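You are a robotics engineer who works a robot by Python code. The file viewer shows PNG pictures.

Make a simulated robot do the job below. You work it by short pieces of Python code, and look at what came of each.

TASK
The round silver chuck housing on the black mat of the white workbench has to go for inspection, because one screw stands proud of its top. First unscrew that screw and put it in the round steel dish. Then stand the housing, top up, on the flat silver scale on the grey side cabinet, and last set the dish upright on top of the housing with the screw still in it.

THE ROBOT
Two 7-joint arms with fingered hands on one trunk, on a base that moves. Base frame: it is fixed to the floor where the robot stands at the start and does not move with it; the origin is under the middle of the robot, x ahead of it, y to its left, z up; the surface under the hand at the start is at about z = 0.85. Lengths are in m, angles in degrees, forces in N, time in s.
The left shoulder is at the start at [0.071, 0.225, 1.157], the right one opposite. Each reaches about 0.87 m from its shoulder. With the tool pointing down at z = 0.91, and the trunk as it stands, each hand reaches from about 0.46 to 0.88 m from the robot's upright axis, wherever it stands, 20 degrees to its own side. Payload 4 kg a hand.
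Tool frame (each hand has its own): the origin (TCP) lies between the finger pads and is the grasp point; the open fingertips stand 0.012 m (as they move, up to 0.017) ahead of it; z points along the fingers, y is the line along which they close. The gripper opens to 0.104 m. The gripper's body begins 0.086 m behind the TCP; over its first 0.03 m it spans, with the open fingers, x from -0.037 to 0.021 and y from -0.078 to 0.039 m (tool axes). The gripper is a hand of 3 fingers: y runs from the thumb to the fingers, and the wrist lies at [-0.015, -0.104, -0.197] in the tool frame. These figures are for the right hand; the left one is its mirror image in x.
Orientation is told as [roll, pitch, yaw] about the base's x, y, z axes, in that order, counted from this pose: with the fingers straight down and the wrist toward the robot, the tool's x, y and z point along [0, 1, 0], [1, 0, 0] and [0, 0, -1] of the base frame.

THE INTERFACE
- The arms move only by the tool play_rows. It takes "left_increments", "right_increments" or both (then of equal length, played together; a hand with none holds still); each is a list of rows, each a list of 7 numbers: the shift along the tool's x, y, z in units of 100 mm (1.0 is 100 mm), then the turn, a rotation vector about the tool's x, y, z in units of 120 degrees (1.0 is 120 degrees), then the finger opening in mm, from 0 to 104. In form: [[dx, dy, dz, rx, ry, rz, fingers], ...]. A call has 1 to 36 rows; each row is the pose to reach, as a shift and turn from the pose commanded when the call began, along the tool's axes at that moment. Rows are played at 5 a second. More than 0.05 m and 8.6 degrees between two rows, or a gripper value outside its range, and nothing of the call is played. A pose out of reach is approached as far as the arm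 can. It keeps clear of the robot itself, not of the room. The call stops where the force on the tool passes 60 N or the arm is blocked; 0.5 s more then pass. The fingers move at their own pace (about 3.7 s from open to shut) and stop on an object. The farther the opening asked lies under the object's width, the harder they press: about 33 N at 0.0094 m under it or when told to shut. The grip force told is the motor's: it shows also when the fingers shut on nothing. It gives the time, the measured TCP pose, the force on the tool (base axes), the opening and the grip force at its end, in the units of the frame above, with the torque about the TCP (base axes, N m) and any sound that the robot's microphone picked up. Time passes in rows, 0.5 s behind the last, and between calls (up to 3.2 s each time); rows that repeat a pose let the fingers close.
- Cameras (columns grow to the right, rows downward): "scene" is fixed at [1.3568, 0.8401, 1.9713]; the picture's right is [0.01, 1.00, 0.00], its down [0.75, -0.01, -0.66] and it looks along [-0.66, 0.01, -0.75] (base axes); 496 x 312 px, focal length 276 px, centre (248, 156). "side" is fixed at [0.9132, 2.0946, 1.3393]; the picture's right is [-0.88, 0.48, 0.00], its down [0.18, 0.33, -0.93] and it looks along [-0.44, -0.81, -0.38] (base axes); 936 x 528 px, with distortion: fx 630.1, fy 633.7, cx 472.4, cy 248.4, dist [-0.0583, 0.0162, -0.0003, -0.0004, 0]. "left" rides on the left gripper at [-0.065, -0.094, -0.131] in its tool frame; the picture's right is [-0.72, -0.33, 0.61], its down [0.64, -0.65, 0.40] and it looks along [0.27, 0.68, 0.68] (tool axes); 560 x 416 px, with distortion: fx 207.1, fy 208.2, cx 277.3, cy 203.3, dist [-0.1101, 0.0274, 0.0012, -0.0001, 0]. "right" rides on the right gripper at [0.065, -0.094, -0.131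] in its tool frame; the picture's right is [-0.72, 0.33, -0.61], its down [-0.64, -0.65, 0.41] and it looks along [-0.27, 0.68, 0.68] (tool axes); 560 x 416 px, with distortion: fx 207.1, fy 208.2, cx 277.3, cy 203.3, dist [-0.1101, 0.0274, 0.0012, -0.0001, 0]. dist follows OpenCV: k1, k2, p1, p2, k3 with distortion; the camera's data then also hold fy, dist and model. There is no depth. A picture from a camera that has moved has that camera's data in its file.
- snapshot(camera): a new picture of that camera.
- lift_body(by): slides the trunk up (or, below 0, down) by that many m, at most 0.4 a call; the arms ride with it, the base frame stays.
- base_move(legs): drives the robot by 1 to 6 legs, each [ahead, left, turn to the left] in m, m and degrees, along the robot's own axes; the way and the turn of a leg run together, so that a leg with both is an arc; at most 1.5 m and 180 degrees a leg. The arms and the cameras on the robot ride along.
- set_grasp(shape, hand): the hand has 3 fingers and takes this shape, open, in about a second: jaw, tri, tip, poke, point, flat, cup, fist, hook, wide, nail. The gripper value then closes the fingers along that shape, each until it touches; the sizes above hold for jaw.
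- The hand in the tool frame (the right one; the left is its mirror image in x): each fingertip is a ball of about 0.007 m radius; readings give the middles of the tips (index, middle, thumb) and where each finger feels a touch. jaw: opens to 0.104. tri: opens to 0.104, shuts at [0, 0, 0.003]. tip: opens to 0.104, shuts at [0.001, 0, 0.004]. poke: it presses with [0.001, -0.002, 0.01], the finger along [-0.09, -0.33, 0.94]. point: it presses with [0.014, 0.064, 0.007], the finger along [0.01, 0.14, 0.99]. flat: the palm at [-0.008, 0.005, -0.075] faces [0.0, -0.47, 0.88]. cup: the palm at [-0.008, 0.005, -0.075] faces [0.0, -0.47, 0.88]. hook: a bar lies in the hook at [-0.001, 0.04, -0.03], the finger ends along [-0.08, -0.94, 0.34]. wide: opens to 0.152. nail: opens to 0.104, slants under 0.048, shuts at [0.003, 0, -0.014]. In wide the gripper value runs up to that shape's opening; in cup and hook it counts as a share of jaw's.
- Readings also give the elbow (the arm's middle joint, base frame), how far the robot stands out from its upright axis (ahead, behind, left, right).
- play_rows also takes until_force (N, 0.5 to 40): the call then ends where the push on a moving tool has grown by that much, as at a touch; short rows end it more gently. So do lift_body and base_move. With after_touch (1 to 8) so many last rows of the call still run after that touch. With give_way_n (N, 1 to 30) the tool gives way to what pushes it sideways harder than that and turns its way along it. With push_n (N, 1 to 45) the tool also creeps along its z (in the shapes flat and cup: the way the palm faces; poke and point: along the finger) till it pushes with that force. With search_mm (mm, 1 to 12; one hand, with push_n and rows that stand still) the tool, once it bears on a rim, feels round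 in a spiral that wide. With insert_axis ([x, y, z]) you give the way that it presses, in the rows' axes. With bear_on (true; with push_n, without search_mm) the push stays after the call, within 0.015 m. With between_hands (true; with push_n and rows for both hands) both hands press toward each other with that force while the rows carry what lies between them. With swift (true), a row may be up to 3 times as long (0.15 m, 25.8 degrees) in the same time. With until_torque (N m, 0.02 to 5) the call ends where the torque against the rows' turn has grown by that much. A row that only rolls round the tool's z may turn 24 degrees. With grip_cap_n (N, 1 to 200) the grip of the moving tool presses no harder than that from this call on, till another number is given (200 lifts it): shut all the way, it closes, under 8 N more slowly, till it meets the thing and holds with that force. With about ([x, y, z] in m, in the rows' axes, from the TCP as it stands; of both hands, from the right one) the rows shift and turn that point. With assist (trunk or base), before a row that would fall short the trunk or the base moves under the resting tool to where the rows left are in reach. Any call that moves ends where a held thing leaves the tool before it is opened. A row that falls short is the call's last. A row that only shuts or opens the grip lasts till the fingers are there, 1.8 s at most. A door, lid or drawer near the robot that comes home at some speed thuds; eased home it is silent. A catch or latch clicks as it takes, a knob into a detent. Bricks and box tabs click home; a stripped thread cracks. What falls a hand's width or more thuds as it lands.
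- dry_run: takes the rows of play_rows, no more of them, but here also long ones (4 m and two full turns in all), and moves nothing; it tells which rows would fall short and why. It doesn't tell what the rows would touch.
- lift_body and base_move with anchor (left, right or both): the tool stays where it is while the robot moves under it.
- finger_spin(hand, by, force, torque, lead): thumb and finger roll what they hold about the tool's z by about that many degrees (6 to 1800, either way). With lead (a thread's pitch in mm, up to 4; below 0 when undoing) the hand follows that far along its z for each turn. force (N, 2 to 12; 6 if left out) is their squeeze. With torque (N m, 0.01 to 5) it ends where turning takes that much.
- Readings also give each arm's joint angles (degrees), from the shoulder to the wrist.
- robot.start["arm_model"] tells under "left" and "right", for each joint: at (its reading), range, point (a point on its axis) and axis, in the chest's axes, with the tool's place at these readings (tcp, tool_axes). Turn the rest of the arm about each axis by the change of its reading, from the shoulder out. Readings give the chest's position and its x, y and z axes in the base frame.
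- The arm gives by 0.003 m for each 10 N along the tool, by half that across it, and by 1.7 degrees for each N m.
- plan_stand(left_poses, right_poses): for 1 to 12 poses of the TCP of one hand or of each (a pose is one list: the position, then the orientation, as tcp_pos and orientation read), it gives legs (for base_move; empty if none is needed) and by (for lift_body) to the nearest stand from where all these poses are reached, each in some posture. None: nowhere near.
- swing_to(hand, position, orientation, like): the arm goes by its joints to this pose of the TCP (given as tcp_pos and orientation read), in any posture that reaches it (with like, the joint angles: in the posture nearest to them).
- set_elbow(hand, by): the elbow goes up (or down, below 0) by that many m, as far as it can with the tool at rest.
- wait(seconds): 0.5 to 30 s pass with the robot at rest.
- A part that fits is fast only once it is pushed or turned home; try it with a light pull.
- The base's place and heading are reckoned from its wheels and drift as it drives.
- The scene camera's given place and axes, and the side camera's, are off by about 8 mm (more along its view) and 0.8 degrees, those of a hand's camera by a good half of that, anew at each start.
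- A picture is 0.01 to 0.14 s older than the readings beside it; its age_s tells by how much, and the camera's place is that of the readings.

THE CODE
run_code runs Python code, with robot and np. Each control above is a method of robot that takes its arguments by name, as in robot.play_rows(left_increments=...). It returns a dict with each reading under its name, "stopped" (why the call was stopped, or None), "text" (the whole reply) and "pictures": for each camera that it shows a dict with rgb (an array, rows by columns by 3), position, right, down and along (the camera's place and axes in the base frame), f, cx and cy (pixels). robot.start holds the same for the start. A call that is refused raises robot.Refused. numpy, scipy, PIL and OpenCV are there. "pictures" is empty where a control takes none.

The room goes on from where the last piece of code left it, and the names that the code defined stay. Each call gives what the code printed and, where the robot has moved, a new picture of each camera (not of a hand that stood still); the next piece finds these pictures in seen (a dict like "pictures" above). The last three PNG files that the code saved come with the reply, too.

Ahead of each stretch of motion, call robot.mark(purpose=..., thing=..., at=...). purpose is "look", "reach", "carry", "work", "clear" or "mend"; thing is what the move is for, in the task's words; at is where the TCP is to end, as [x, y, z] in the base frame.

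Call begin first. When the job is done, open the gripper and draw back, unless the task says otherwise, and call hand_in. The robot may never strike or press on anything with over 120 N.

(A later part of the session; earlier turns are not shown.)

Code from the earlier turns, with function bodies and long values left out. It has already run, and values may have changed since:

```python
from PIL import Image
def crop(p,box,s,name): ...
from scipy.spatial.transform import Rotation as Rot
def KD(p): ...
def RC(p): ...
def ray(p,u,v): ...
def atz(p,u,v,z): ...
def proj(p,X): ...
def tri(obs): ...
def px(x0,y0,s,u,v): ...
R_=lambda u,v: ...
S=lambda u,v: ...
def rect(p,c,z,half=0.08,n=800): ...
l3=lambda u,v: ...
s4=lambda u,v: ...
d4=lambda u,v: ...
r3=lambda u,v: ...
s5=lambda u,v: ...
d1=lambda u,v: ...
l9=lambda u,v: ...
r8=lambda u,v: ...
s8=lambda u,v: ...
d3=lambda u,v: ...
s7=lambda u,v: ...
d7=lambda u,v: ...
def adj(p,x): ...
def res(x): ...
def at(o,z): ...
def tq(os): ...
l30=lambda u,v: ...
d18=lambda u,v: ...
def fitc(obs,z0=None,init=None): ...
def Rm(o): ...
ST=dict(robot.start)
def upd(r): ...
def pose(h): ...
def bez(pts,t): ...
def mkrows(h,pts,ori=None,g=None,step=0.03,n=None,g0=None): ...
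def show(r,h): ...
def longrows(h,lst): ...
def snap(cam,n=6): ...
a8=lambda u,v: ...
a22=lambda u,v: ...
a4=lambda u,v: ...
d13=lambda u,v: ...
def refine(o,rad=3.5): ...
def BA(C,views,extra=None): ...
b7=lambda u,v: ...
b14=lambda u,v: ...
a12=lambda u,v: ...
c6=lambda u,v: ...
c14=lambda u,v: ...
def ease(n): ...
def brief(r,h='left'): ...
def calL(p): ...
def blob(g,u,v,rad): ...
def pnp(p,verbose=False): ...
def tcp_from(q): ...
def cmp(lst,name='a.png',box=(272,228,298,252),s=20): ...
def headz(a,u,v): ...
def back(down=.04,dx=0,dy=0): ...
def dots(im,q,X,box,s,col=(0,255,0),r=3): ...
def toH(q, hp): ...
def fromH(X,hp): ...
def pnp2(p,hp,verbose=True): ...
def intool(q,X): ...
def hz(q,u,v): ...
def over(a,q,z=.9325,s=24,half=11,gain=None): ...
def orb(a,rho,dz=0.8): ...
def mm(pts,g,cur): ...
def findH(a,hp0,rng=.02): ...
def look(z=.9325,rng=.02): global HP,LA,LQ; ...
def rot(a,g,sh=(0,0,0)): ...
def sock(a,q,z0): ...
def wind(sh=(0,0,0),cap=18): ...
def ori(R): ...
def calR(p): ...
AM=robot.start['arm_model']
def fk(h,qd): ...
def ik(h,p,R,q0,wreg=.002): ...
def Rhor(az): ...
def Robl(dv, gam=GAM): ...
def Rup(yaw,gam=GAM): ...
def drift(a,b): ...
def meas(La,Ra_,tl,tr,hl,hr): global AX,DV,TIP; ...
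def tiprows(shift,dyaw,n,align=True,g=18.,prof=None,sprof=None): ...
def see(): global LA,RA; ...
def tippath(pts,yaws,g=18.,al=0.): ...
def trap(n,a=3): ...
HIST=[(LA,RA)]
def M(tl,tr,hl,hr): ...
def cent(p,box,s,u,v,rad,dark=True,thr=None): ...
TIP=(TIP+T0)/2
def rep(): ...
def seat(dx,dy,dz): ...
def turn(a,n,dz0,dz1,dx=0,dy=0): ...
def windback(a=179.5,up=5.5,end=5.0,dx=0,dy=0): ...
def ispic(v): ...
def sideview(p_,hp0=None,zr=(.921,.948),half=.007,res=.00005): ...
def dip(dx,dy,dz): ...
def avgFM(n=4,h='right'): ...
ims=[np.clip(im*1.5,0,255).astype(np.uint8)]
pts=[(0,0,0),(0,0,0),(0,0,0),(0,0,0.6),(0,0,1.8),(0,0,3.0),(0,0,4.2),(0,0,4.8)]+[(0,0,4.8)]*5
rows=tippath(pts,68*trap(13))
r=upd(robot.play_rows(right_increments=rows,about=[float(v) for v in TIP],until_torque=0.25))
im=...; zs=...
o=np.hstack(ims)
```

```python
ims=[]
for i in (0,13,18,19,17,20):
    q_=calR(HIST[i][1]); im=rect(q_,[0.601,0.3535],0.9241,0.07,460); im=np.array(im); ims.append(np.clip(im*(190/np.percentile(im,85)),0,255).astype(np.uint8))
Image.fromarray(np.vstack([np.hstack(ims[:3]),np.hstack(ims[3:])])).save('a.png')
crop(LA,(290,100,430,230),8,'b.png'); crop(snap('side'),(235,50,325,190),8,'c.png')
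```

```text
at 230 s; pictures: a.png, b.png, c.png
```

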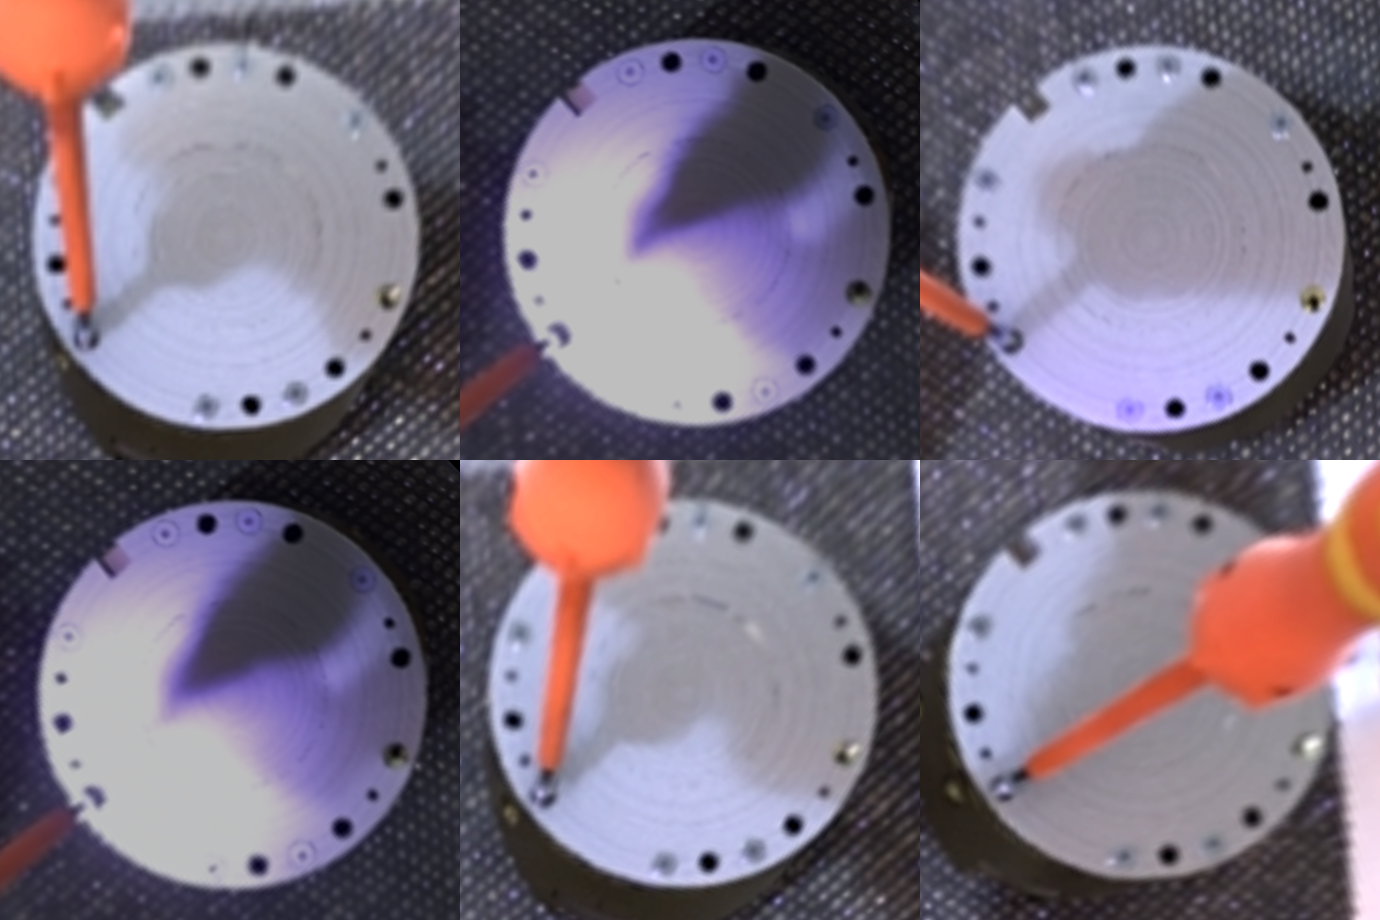

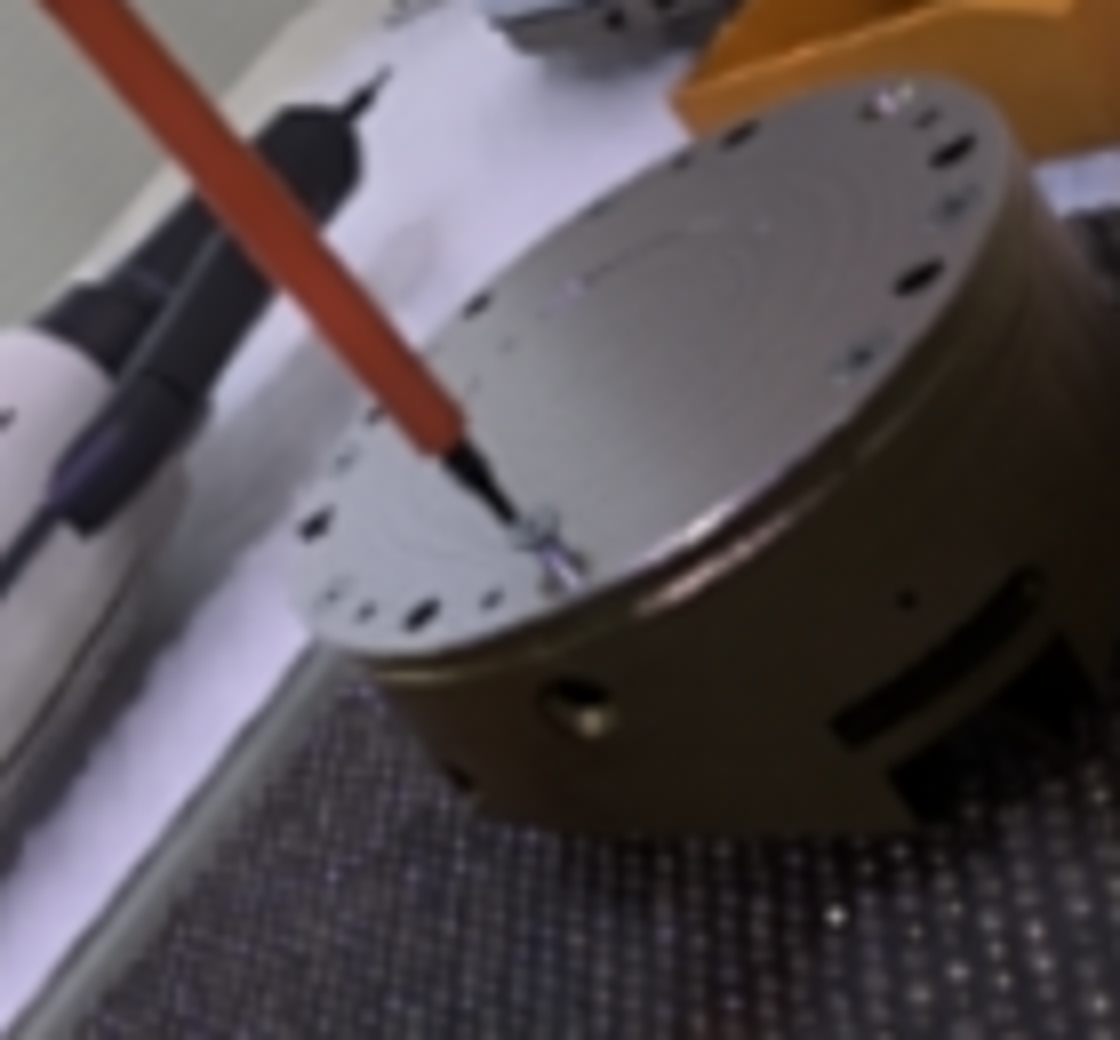

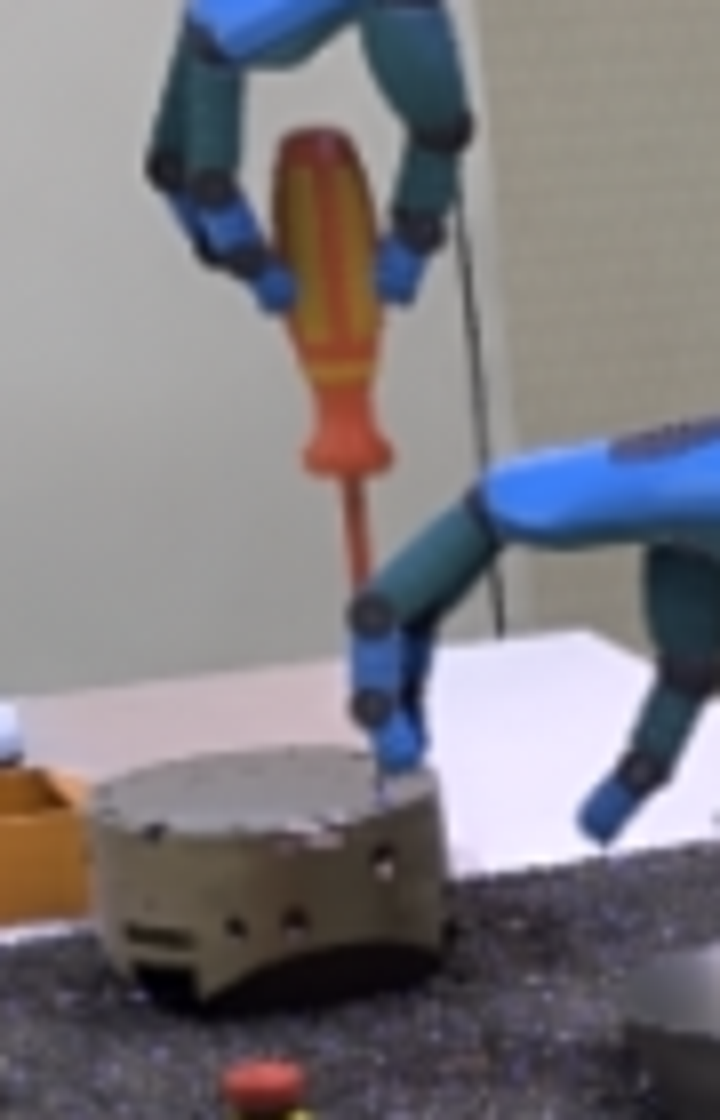

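```python
RSEAT=(np.array(ST['right_tcp_pos']),list(ST['right_orientation'])); LOBS=(np.array(ST['left_tcp_pos']),list(ST['left_orientation']))
oL=[0,0,-20]; SW=np.array([0.5696,0.3967,0.9326]); TN=np.array([-0.0035,-0.0014,-0.010])
pL=SW-Rm(oL)@TN+[0,0,0.016]; print(pL)
pR,RtR=pose('right'); oR=ori(Rot.from_rotvec([0,0,np.radians(50)]).as_matrix()@RtR); print(oR)
n=18
rowsR=mkrows('right',[pR+[0,0,.03],pR+[-.01,-.16,.03]],oR,18.,n=11); rowsR+= [rowsR[-1]]*(n-11)
rowsL=mkrows('left',[[0.55,0.49,0.985],pL+[0,0,.035],pL],oL,17.,n=n)
print(robot.dry_run(left_increments=rowsL,right_increments=rowsR)['text'])
```

```text
[0.5721 0.3995 0.9386]
[-14.1  -2.6  35.9]
left hand would fall short: row 5, 6, 7, 8, 9, 10, 11, 12, 13, 14, 15, 16, 17, 18 (row 5: joint 5 at its end (1 is at the shoulder); short by 0.005 m and 1.0 degrees; another posture of the arm reaches the last pose; with assist the robot looks for a place from which the rows are in reach)
left fingertips at the last pose, as now bent (base frame): [[0.6, 0.383, 0.934], [0.606, 0.399, 0.934], [0.542, 0.411, 0.935]]
right fingertips at the last pose, as now bent (base frame): [[0.569, 0.258, 1.124], [0.582, 0.247, 1.129], [0.543, 0.233, 1.125]]
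at 230 s; pictures: scene, side
```

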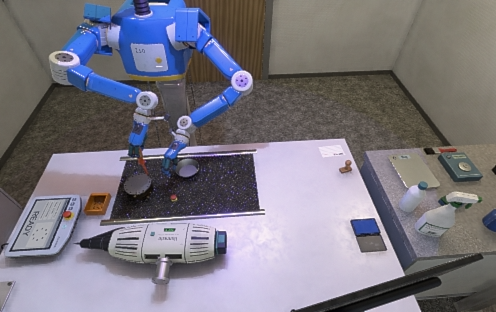

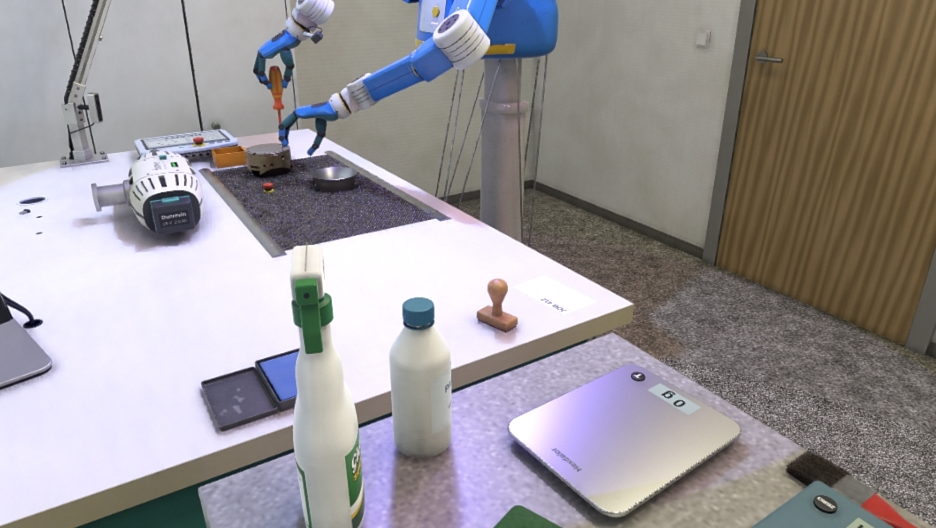

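```python
print(AM['left']['range'])
for yw in (-80,-65,-50,-35,0,20):
    oL=[0,0,yw]; pL=SW-Rm(oL)@TN+[0,0,0.0]
    rowsL=mkrows('left',[[0.55,0.49,0.985],pL+[0,0,.05],pL],oL,17.,n=n)
    print(yw,robot.dry_run(left_increments=rowsL,right_increments=rowsR)['text'].split('\n')[0][:250])
```

```text
[[-66.0, 170.0], [-23.0, 147.0], [-147.0, 147.0], [2.0, 144.0], [-164.0, 164.0], [-115.0, 115.0], [-172.0, 172.0]]
-80 every row is in reach
-65 every row is in reach
-50 every row is in reach
-35 left hand would fall short: row 6, 7, 8, 9, 10, 11, 12, 13, 14, 15 (row 6: joint 3, 5 at its end (1 is at the shoulder); short by 0.005 m and 1.0 degrees; another posture of the arm reaches the last pose; with assist the robot looks for a place from 
0 left hand would fall short: row 4, 5, 6, 7, 8, 9, 10, 11, 12, 13, 14, 15, 16, 17, 18 (row 4: joint 5 at its end (1 is at the shoulder); short by 0.004 m and 1.0 degrees; another posture of the arm reaches the last pose; with assist the robot looks fo
20 left hand would fall short: row 4, 5, 6, 7, 8, 9, 10, 11, 12, 13, 14, 15, 16, 17, 18 (row 4: joint 5 at its end (1 is at the shoulder); short by 0.006 m and 2.0 degrees; another posture of the arm reaches the last pose; with assist the robot looks fo
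at 230 s; pictures: scene, side
```

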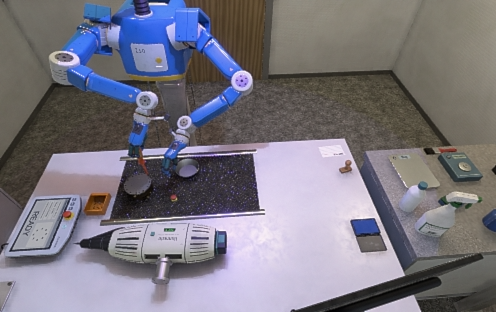

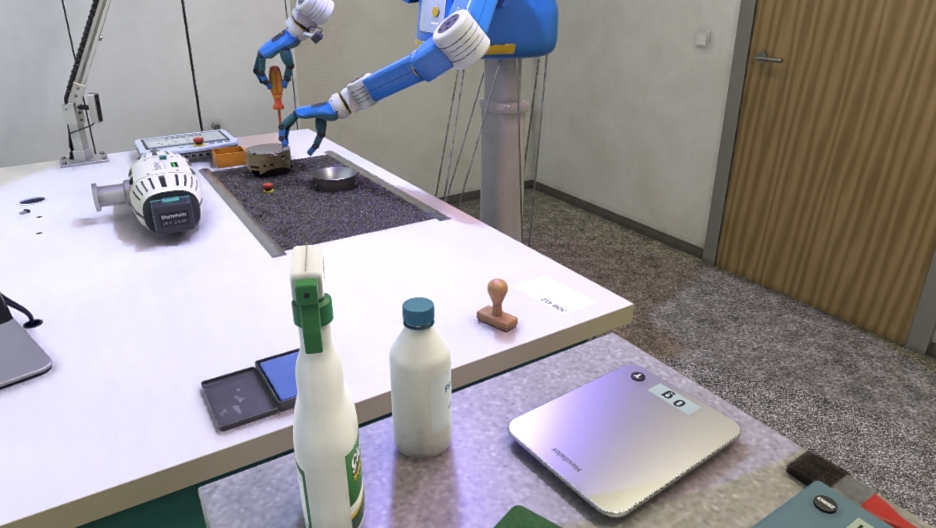

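```python
oL=[0,0,-60]; pL=SW-Rm(oL)@TN+[0,0,0.016]
robot.mark(purpose='reach',thing='screw',at=[float(v) for v in pL-[0,0,.016]])
upd(robot.set_grasp(shape='nail',hand='left'))
rowsL=mkrows('left',[[0.55,0.49,0.985],pL+[0,0,.04],pL],oL,18.,n=n)
r=upd(robot.play_rows(left_increments=rowsL,right_increments=rowsR)); brief(r,'left'); brief(r,'right')
look()
```

```text
None 235.4 [0.5729 0.3982 0.938 ] [0.4, 0.1, -60.1] F [-0.6, -0.8, 0.4] None M [-0.03, -0.02, 0.0] op 0.0177 0.1 
  tips [[-0.0032, 0.0175, -0.0132], [0.0089, -0.004, -0.0476], [-0.002, -0.0176, -0.0149]] 
  touch None  {}
None 235.4 [0.5581 0.2444 1.1282] [-14.1, -2.7, 36.0] F [0.7, -0.3, -1.6] None M [0.02, -0.02, 0.01] op 0.0239 14.2 
  tips [[0.0056, 0.0168, 0.0046], [-0.0114, 0.0212, 0.0042], [0.0001, -0.0191, 0.0027]] 
  touch [[0.0032, 0.0124, 0.0041], [-0.0096, 0.0169, 0.0023], [-0.0024, -0.0146, 0.0031]] [[0.5671, 0.2535, 1.124], [0.5776, 0.2463, 1.1291], [0.5482, 0.2334, 1.1251]] {}
pnp 3 [ 0.0007 -0.0012  0.0008] [-0.0363 -0.0603 -0.5389] 0.08
hp [ 0.0016 -0.0027  0.0296] screw in tool [-0.0036 -0.0016  0.0054] world [[0.567  0.3963 0.9325]]
at 235 s; pictures: scene, right, left, side, a.png, b.png, c.png
```

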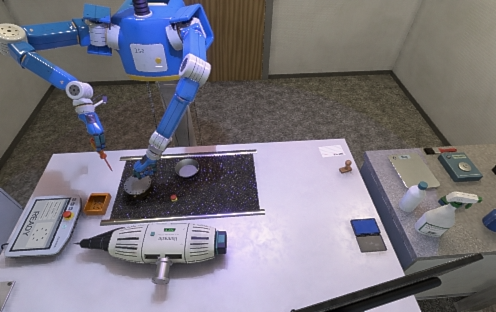

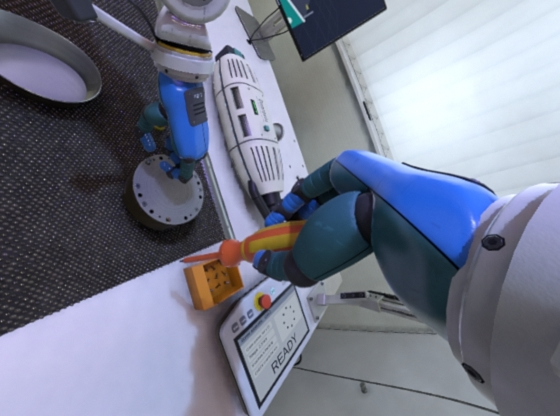

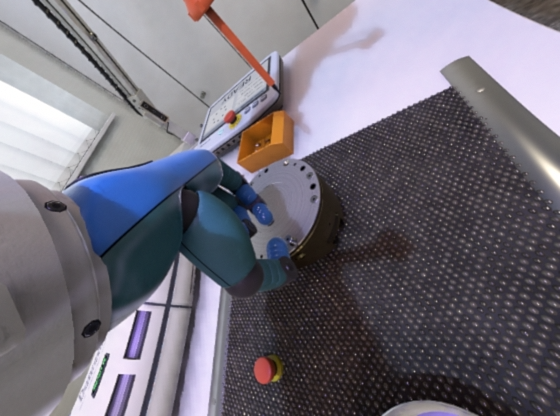

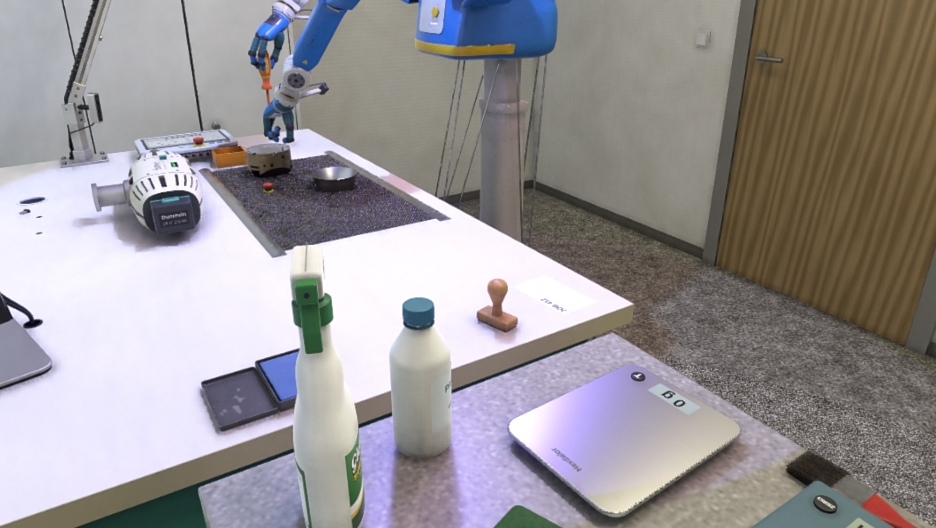

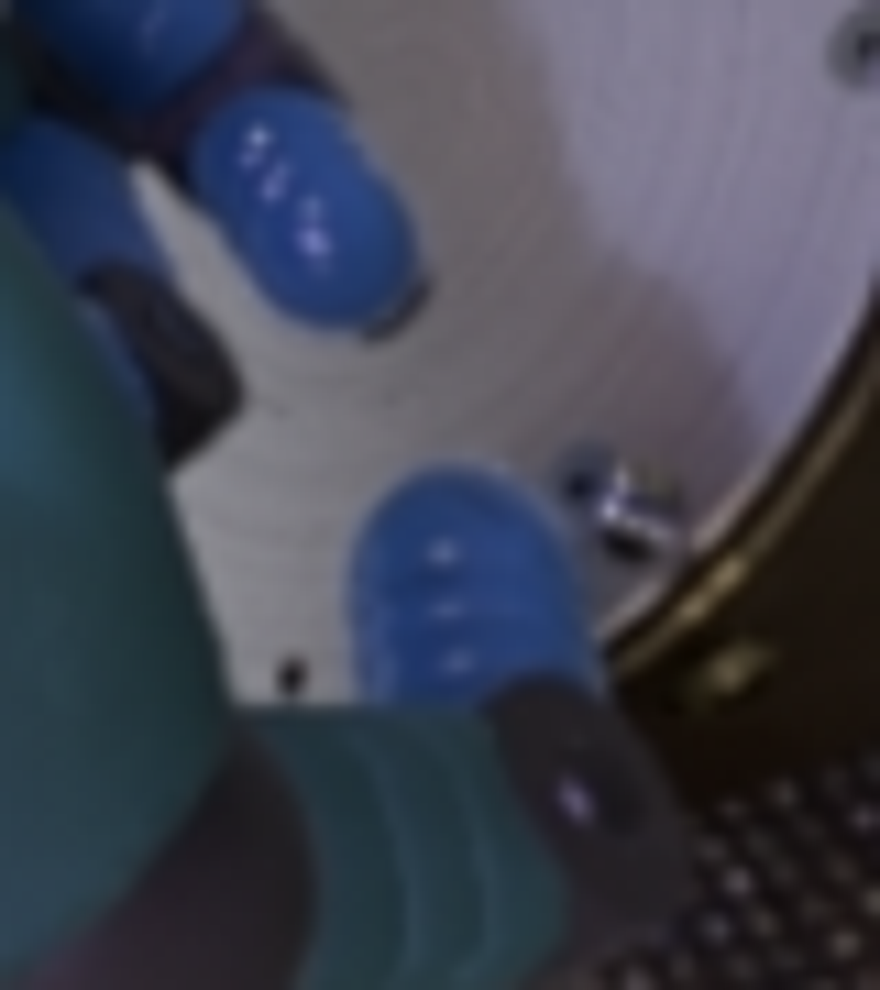

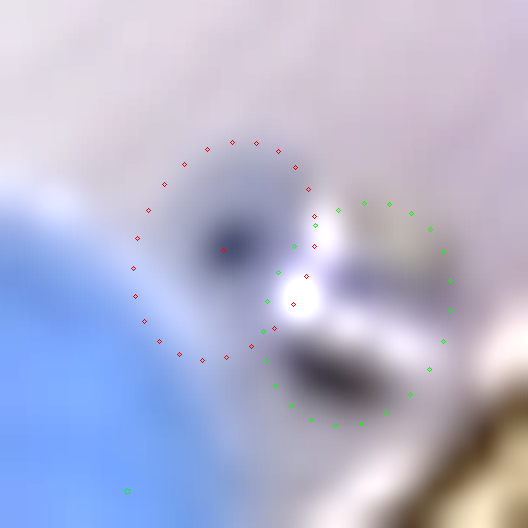

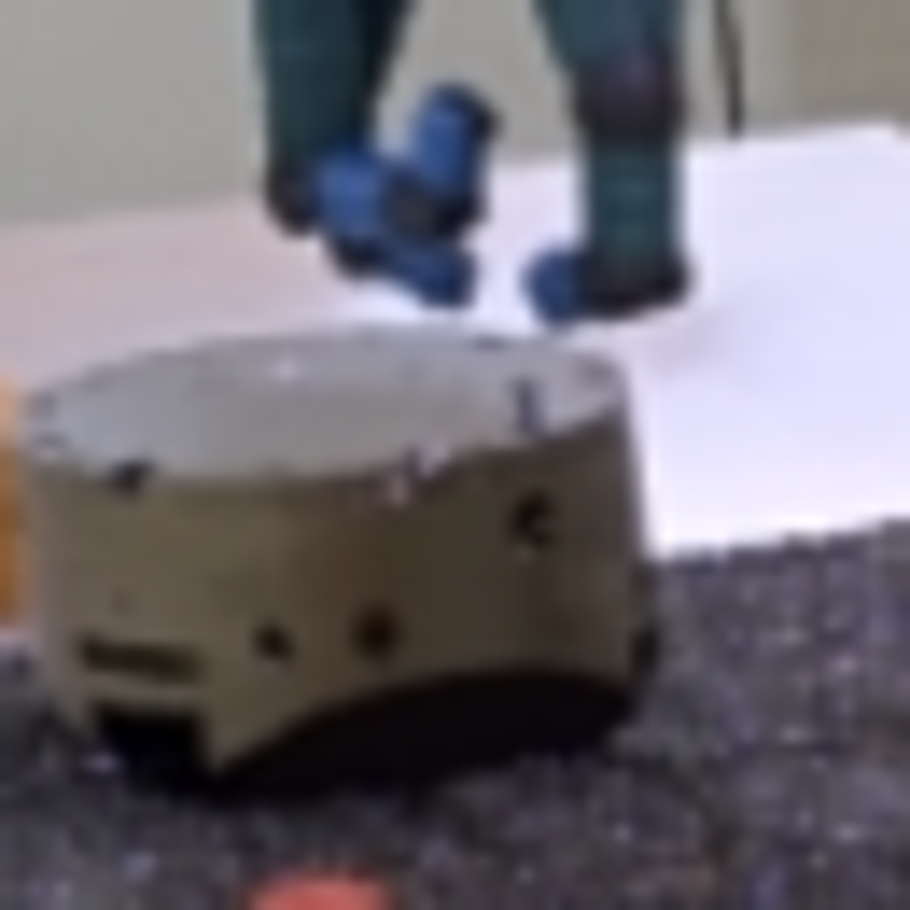

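```python
dz=0.0156
rows=[[0,0,float(dz*10*e),0,0,0,14.] for e in ease(4)]+[[0,0,dz*10,0,0,0,14.]]+[[0,0,dz*10,0,0,0,0.]]*3
r=upd(robot.play_rows(left_increments=rows,grip_cap_n=5)); brief(r,'left'); look(rng=.006); G0=LA
```

```text
None 238.2 [0.5741 0.3975 0.9238] [0.4, 0.1, -60.0] F [0.7, -1.5, 0.5] [0.53, -0.36, 0.35] M [0.01, 0.02, -0.02] op 0.0013 5.1 
  tips [[-0.0034, 0.0056, -0.0135], [0.0077, -0.0036, -0.0544], [-0.0029, -0.0109, -0.0147]] 
  touch [[-0.0025, 0.001, -0.0089], None, [-0.0031, -0.0054, -0.0089]] [[0.5724, 0.3953, 0.9327], None, [0.5687, 0.4006, 0.9327]] {}
pnp 3 [ 0.     -0.0001  0.0004] [-0.0145  0.0012 -0.1454] 0.07
hp [ 0.0016 -0.0019  0.0271] screw in tool [-0.0035 -0.0028 -0.0101] world [[0.5671 0.3972 0.9325]]
at 238 s; pictures: scene, left, side, a.png, b.png, c.png
```

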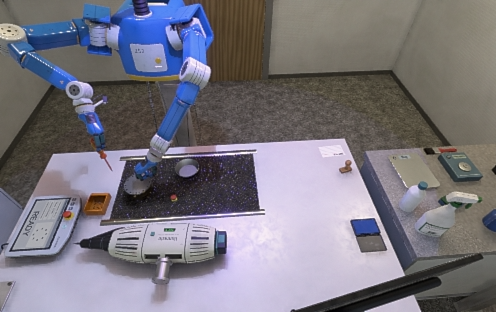

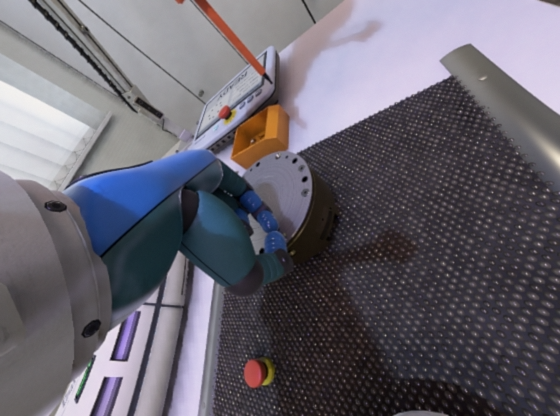

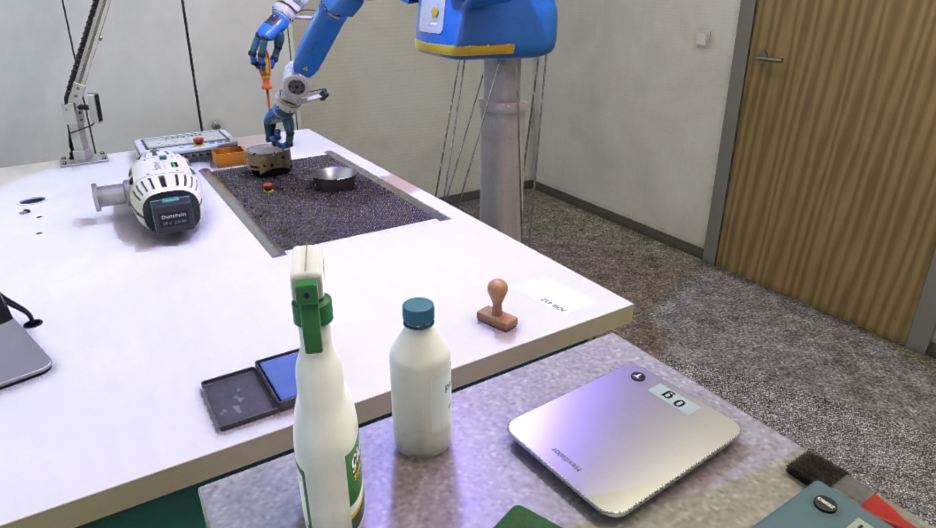

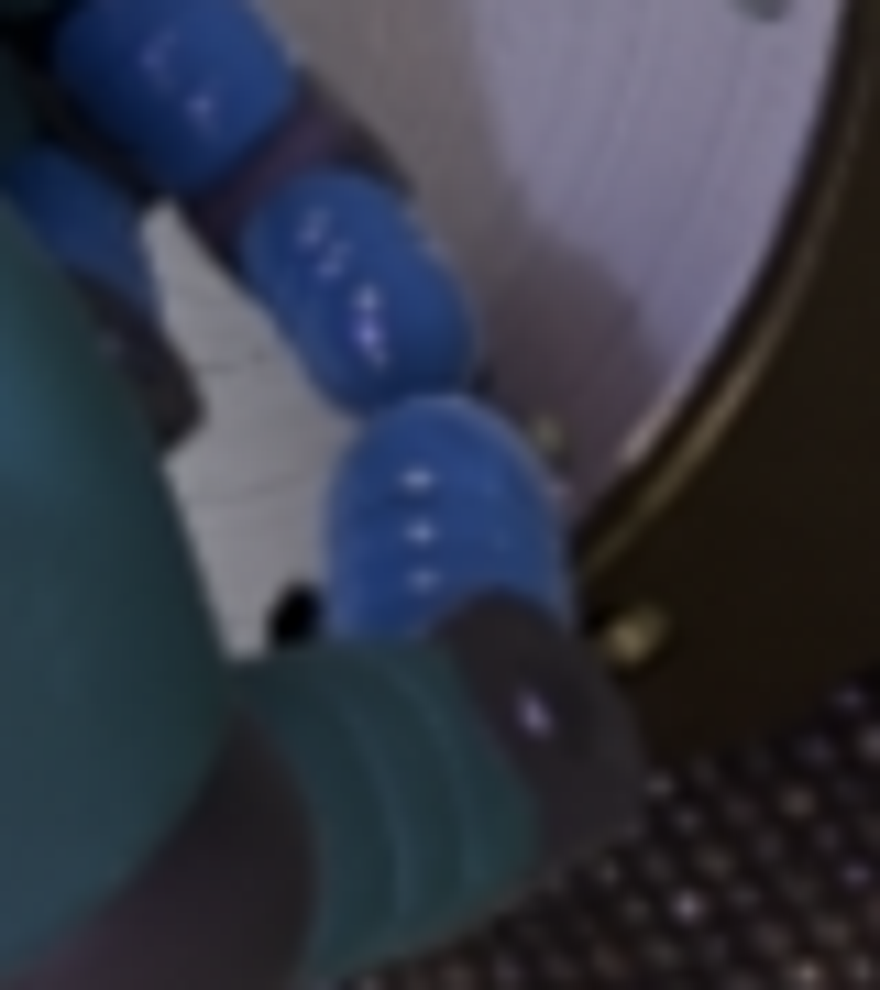

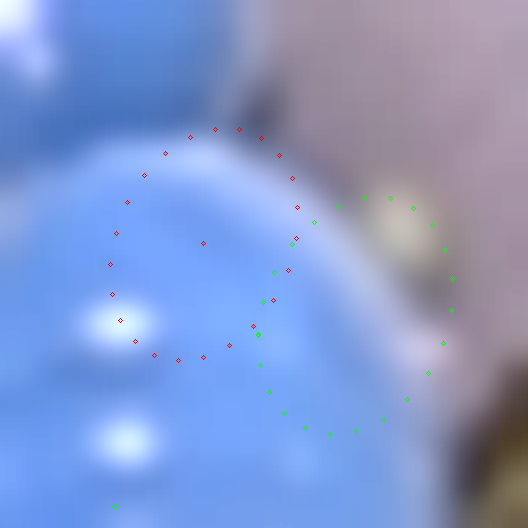

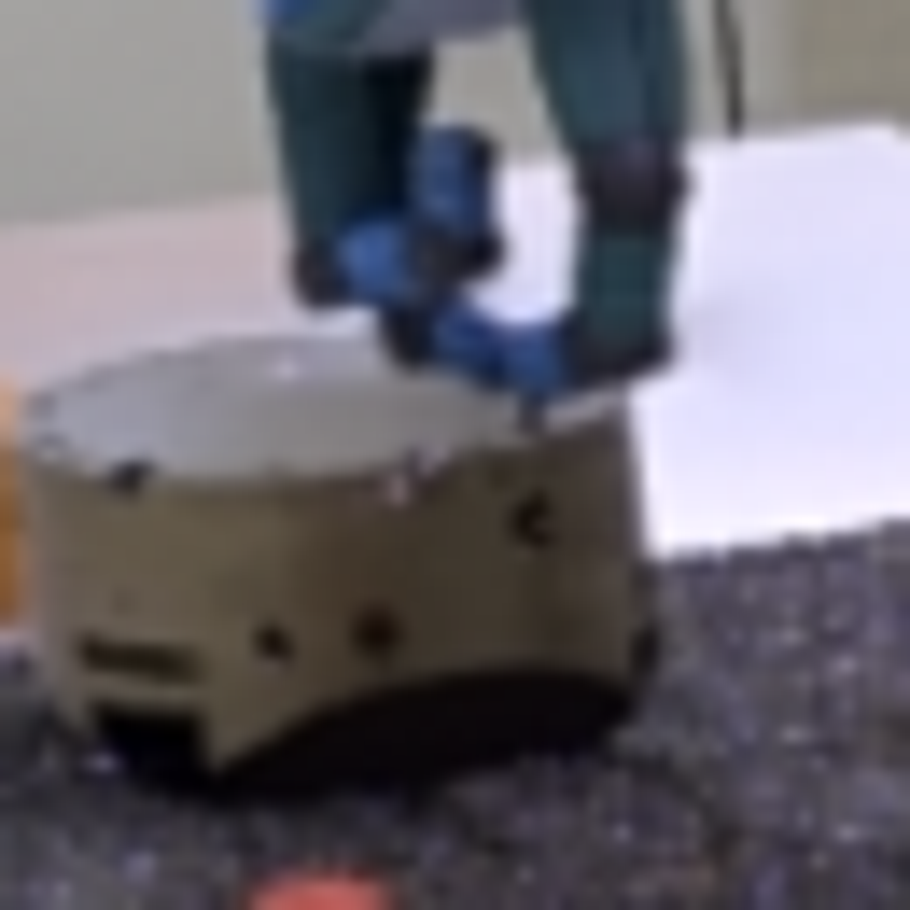

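```python
p,Rt=pose('left'); robot.mark(purpose='work',thing='screw',at=[float(v) for v in p+[0,0,.009]])
zs_=[.5,1,1.6,2.2,3,4,5.5,7,9]
rows=[[0,0,-z/100,0,0,-float(z*1.0/120),0.] for z in zs_]
r=upd(robot.play_rows(left_increments=rows,until_force=2.5)); brief(r,'left'); look(rng=.006); G1=LA
```

```text
stopped in row 5 (left hand): the force on the tool changed by as much as was asked; the commanded pose now lies on the row's line, as far along as the tool got 239.7 [0.5742 0.3978 0.9239] [0.0, 0.2, -58.5] F [-0.1, -1.4, 0.2] None M [0.04, -0.01, -0.06] op 0.001 4.7 
  tips [[-0.0044, 0.0059, -0.0142], [0.0081, -0.0045, -0.0568], [-0.0029, -0.0109, -0.0147]] 
  touch [[-0.0027, 0.0009, -0.0085], None, [-0.0041, -0.0057, -0.008]] [[0.5724, 0.3956, 0.9324], None, [0.5677, 0.4005, 0.9319]] {}
pnp 3 [ 0.0011 -0.0006  0.0003] [-0.0052  0.0148 -0.0903] 0.09
hp [ 0.0017 -0.0034  0.0255] screw in tool [-0.0037 -0.0025 -0.0099] world [[0.5673 0.3957 0.9325]]
at 240 s; pictures: scene, side, a.png, b.png, c.png
```

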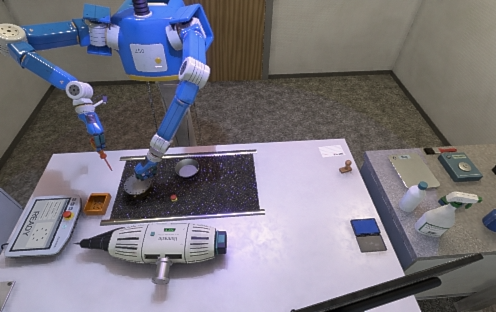

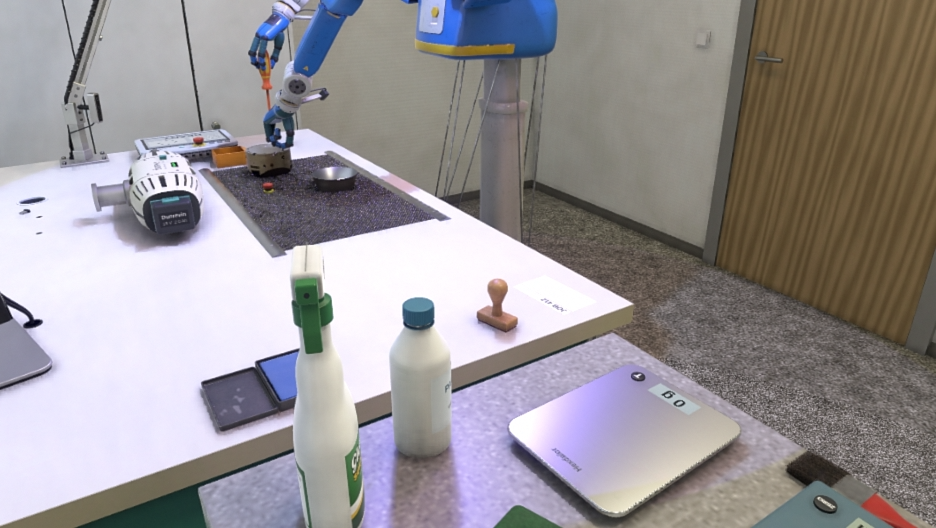

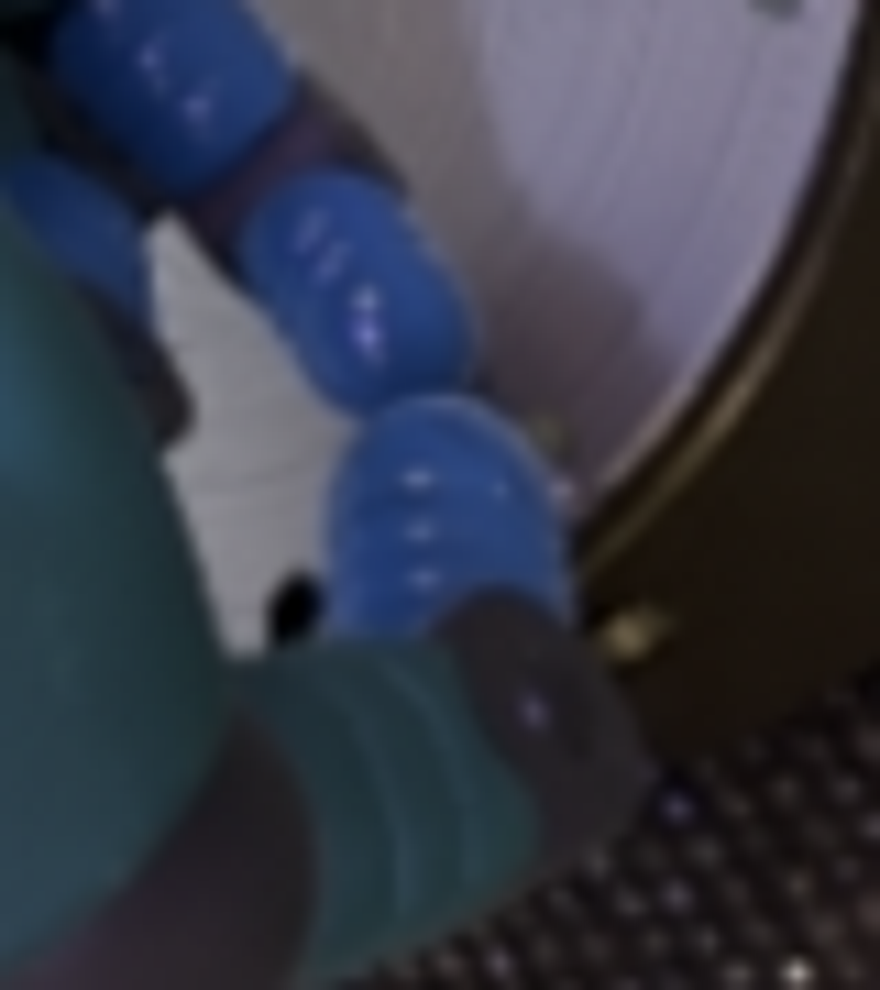

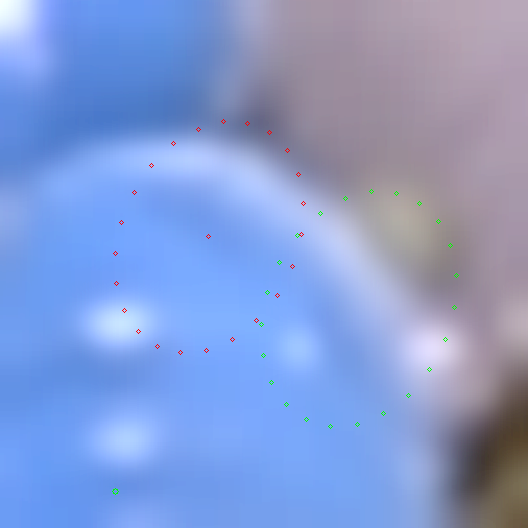

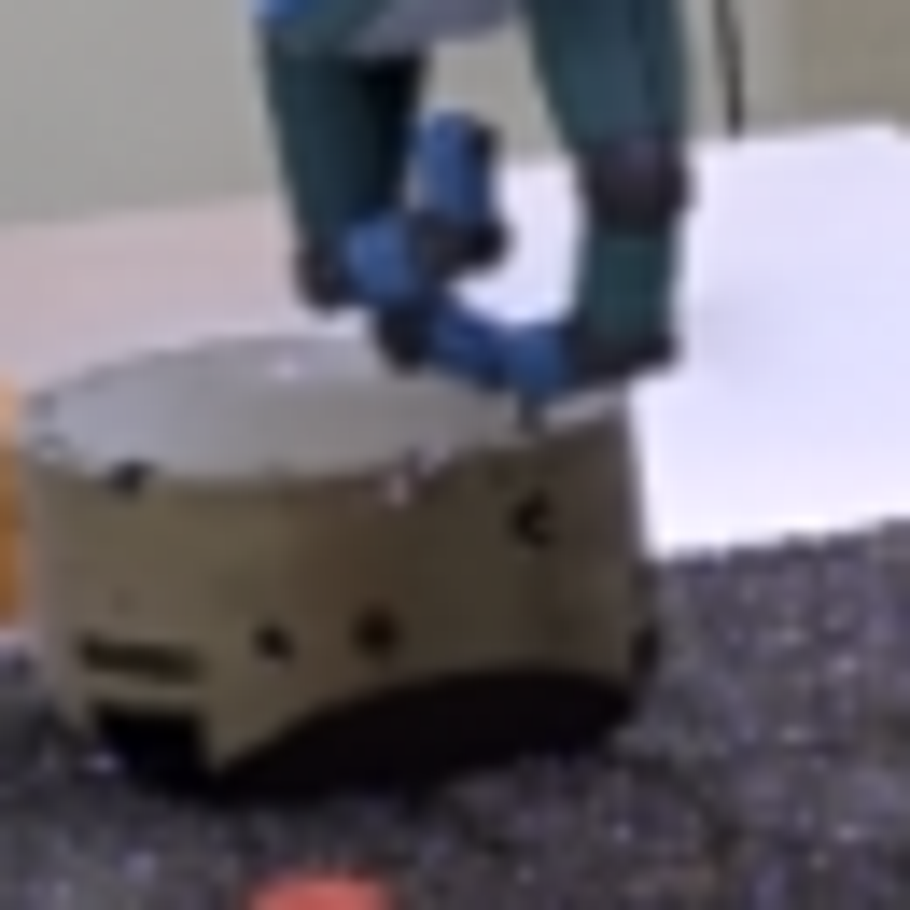

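```python
SC=np.array([-0.0035,-0.0024,-0.009])
def avgT(h,c,n=6):
    rs=[robot.wait(seconds=0.5) for i in range(n)]; upd(rs[-1]); p,Rt=pose(h)
    F=np.array([x[h+'_wrist_force'] for x in rs]).mean(0); Mm=np.array([x[h+'_moment'] for x in rs])
    print('F',F.round(2),'Mz about axis',(Mm.mean(0)-np.cross(Rt@c,F))[2].round(3),Mm[:,2])
def lturn(a,n,dz=0.,**kw):
    rows=[[0,0,float(dz*e/100),0,0,float(-a*e/120),0.] for e in trap(n,2)]
    r=upd(robot.play_rows(left_increments=rows,about=[float(v) for v in SC],**kw)); brief(r,'left'); return r
lturn(-30,6,grip_cap_n=12); avgT('left',SC)
lturn(30,6); avgT('left',SC)
look(rng=.006)
```

```text
None 241.1 [0.573  0.3959 0.9247] [0.0, 0.1, -87.7] F [0.0, -1.6, 0.6] None M [0.01, 0.0, 0.04] op 0.0 12.8 
  tips [[-0.0037, 0.0064, -0.0135], [0.0073, -0.0022, -0.0577], [-0.003, -0.0098, -0.0145]] 
  touch [[-0.0029, 0.0005, -0.0082], None, [-0.0027, -0.0059, -0.0077]] [[0.5701, 0.3953, 0.9329], None, [0.5701, 0.4017, 0.9324]] {}
F [ 1.42 -1.58 -0.03] Mz about axis 0.004 [ 0.01 -0.02  0.02  0.02  0.01  0.  ]
None 245.8 [0.5737 0.398  0.9229] [-0.2, 0.0, -57.9] F [1.6, -0.5, 1.9] None M [0.01, 0.01, -0.04] op 0.0 12.4 
  tips [[-0.0037, 0.0064, -0.0135], [0.0073, -0.0022, -0.0577], [-0.0019, -0.0097, -0.015]] 
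  touch [[-0.0031, 0.0007, -0.0085], None, [-0.0036, -0.0064, -0.0082]] [[0.5715, 0.3958, 0.9314], None, [0.5673, 0.4015, 0.9311]] {}
F [ 1.95 -1.    2.15] Mz about axis 0.004 [ 0.03 -0.02  0.01  0.04 -0.01  0.  ]
pnp 3 [0.0007 0.0005 0.0001] [-0.0058  0.042   0.0443] 0.12
hp [ 0.0024 -0.002   0.0263] screw in tool [-0.003  -0.0022 -0.0096] world [[0.5679 0.3971 0.9325]]
at 249 s; pictures: scene, side, a.png, b.png, c.png
```

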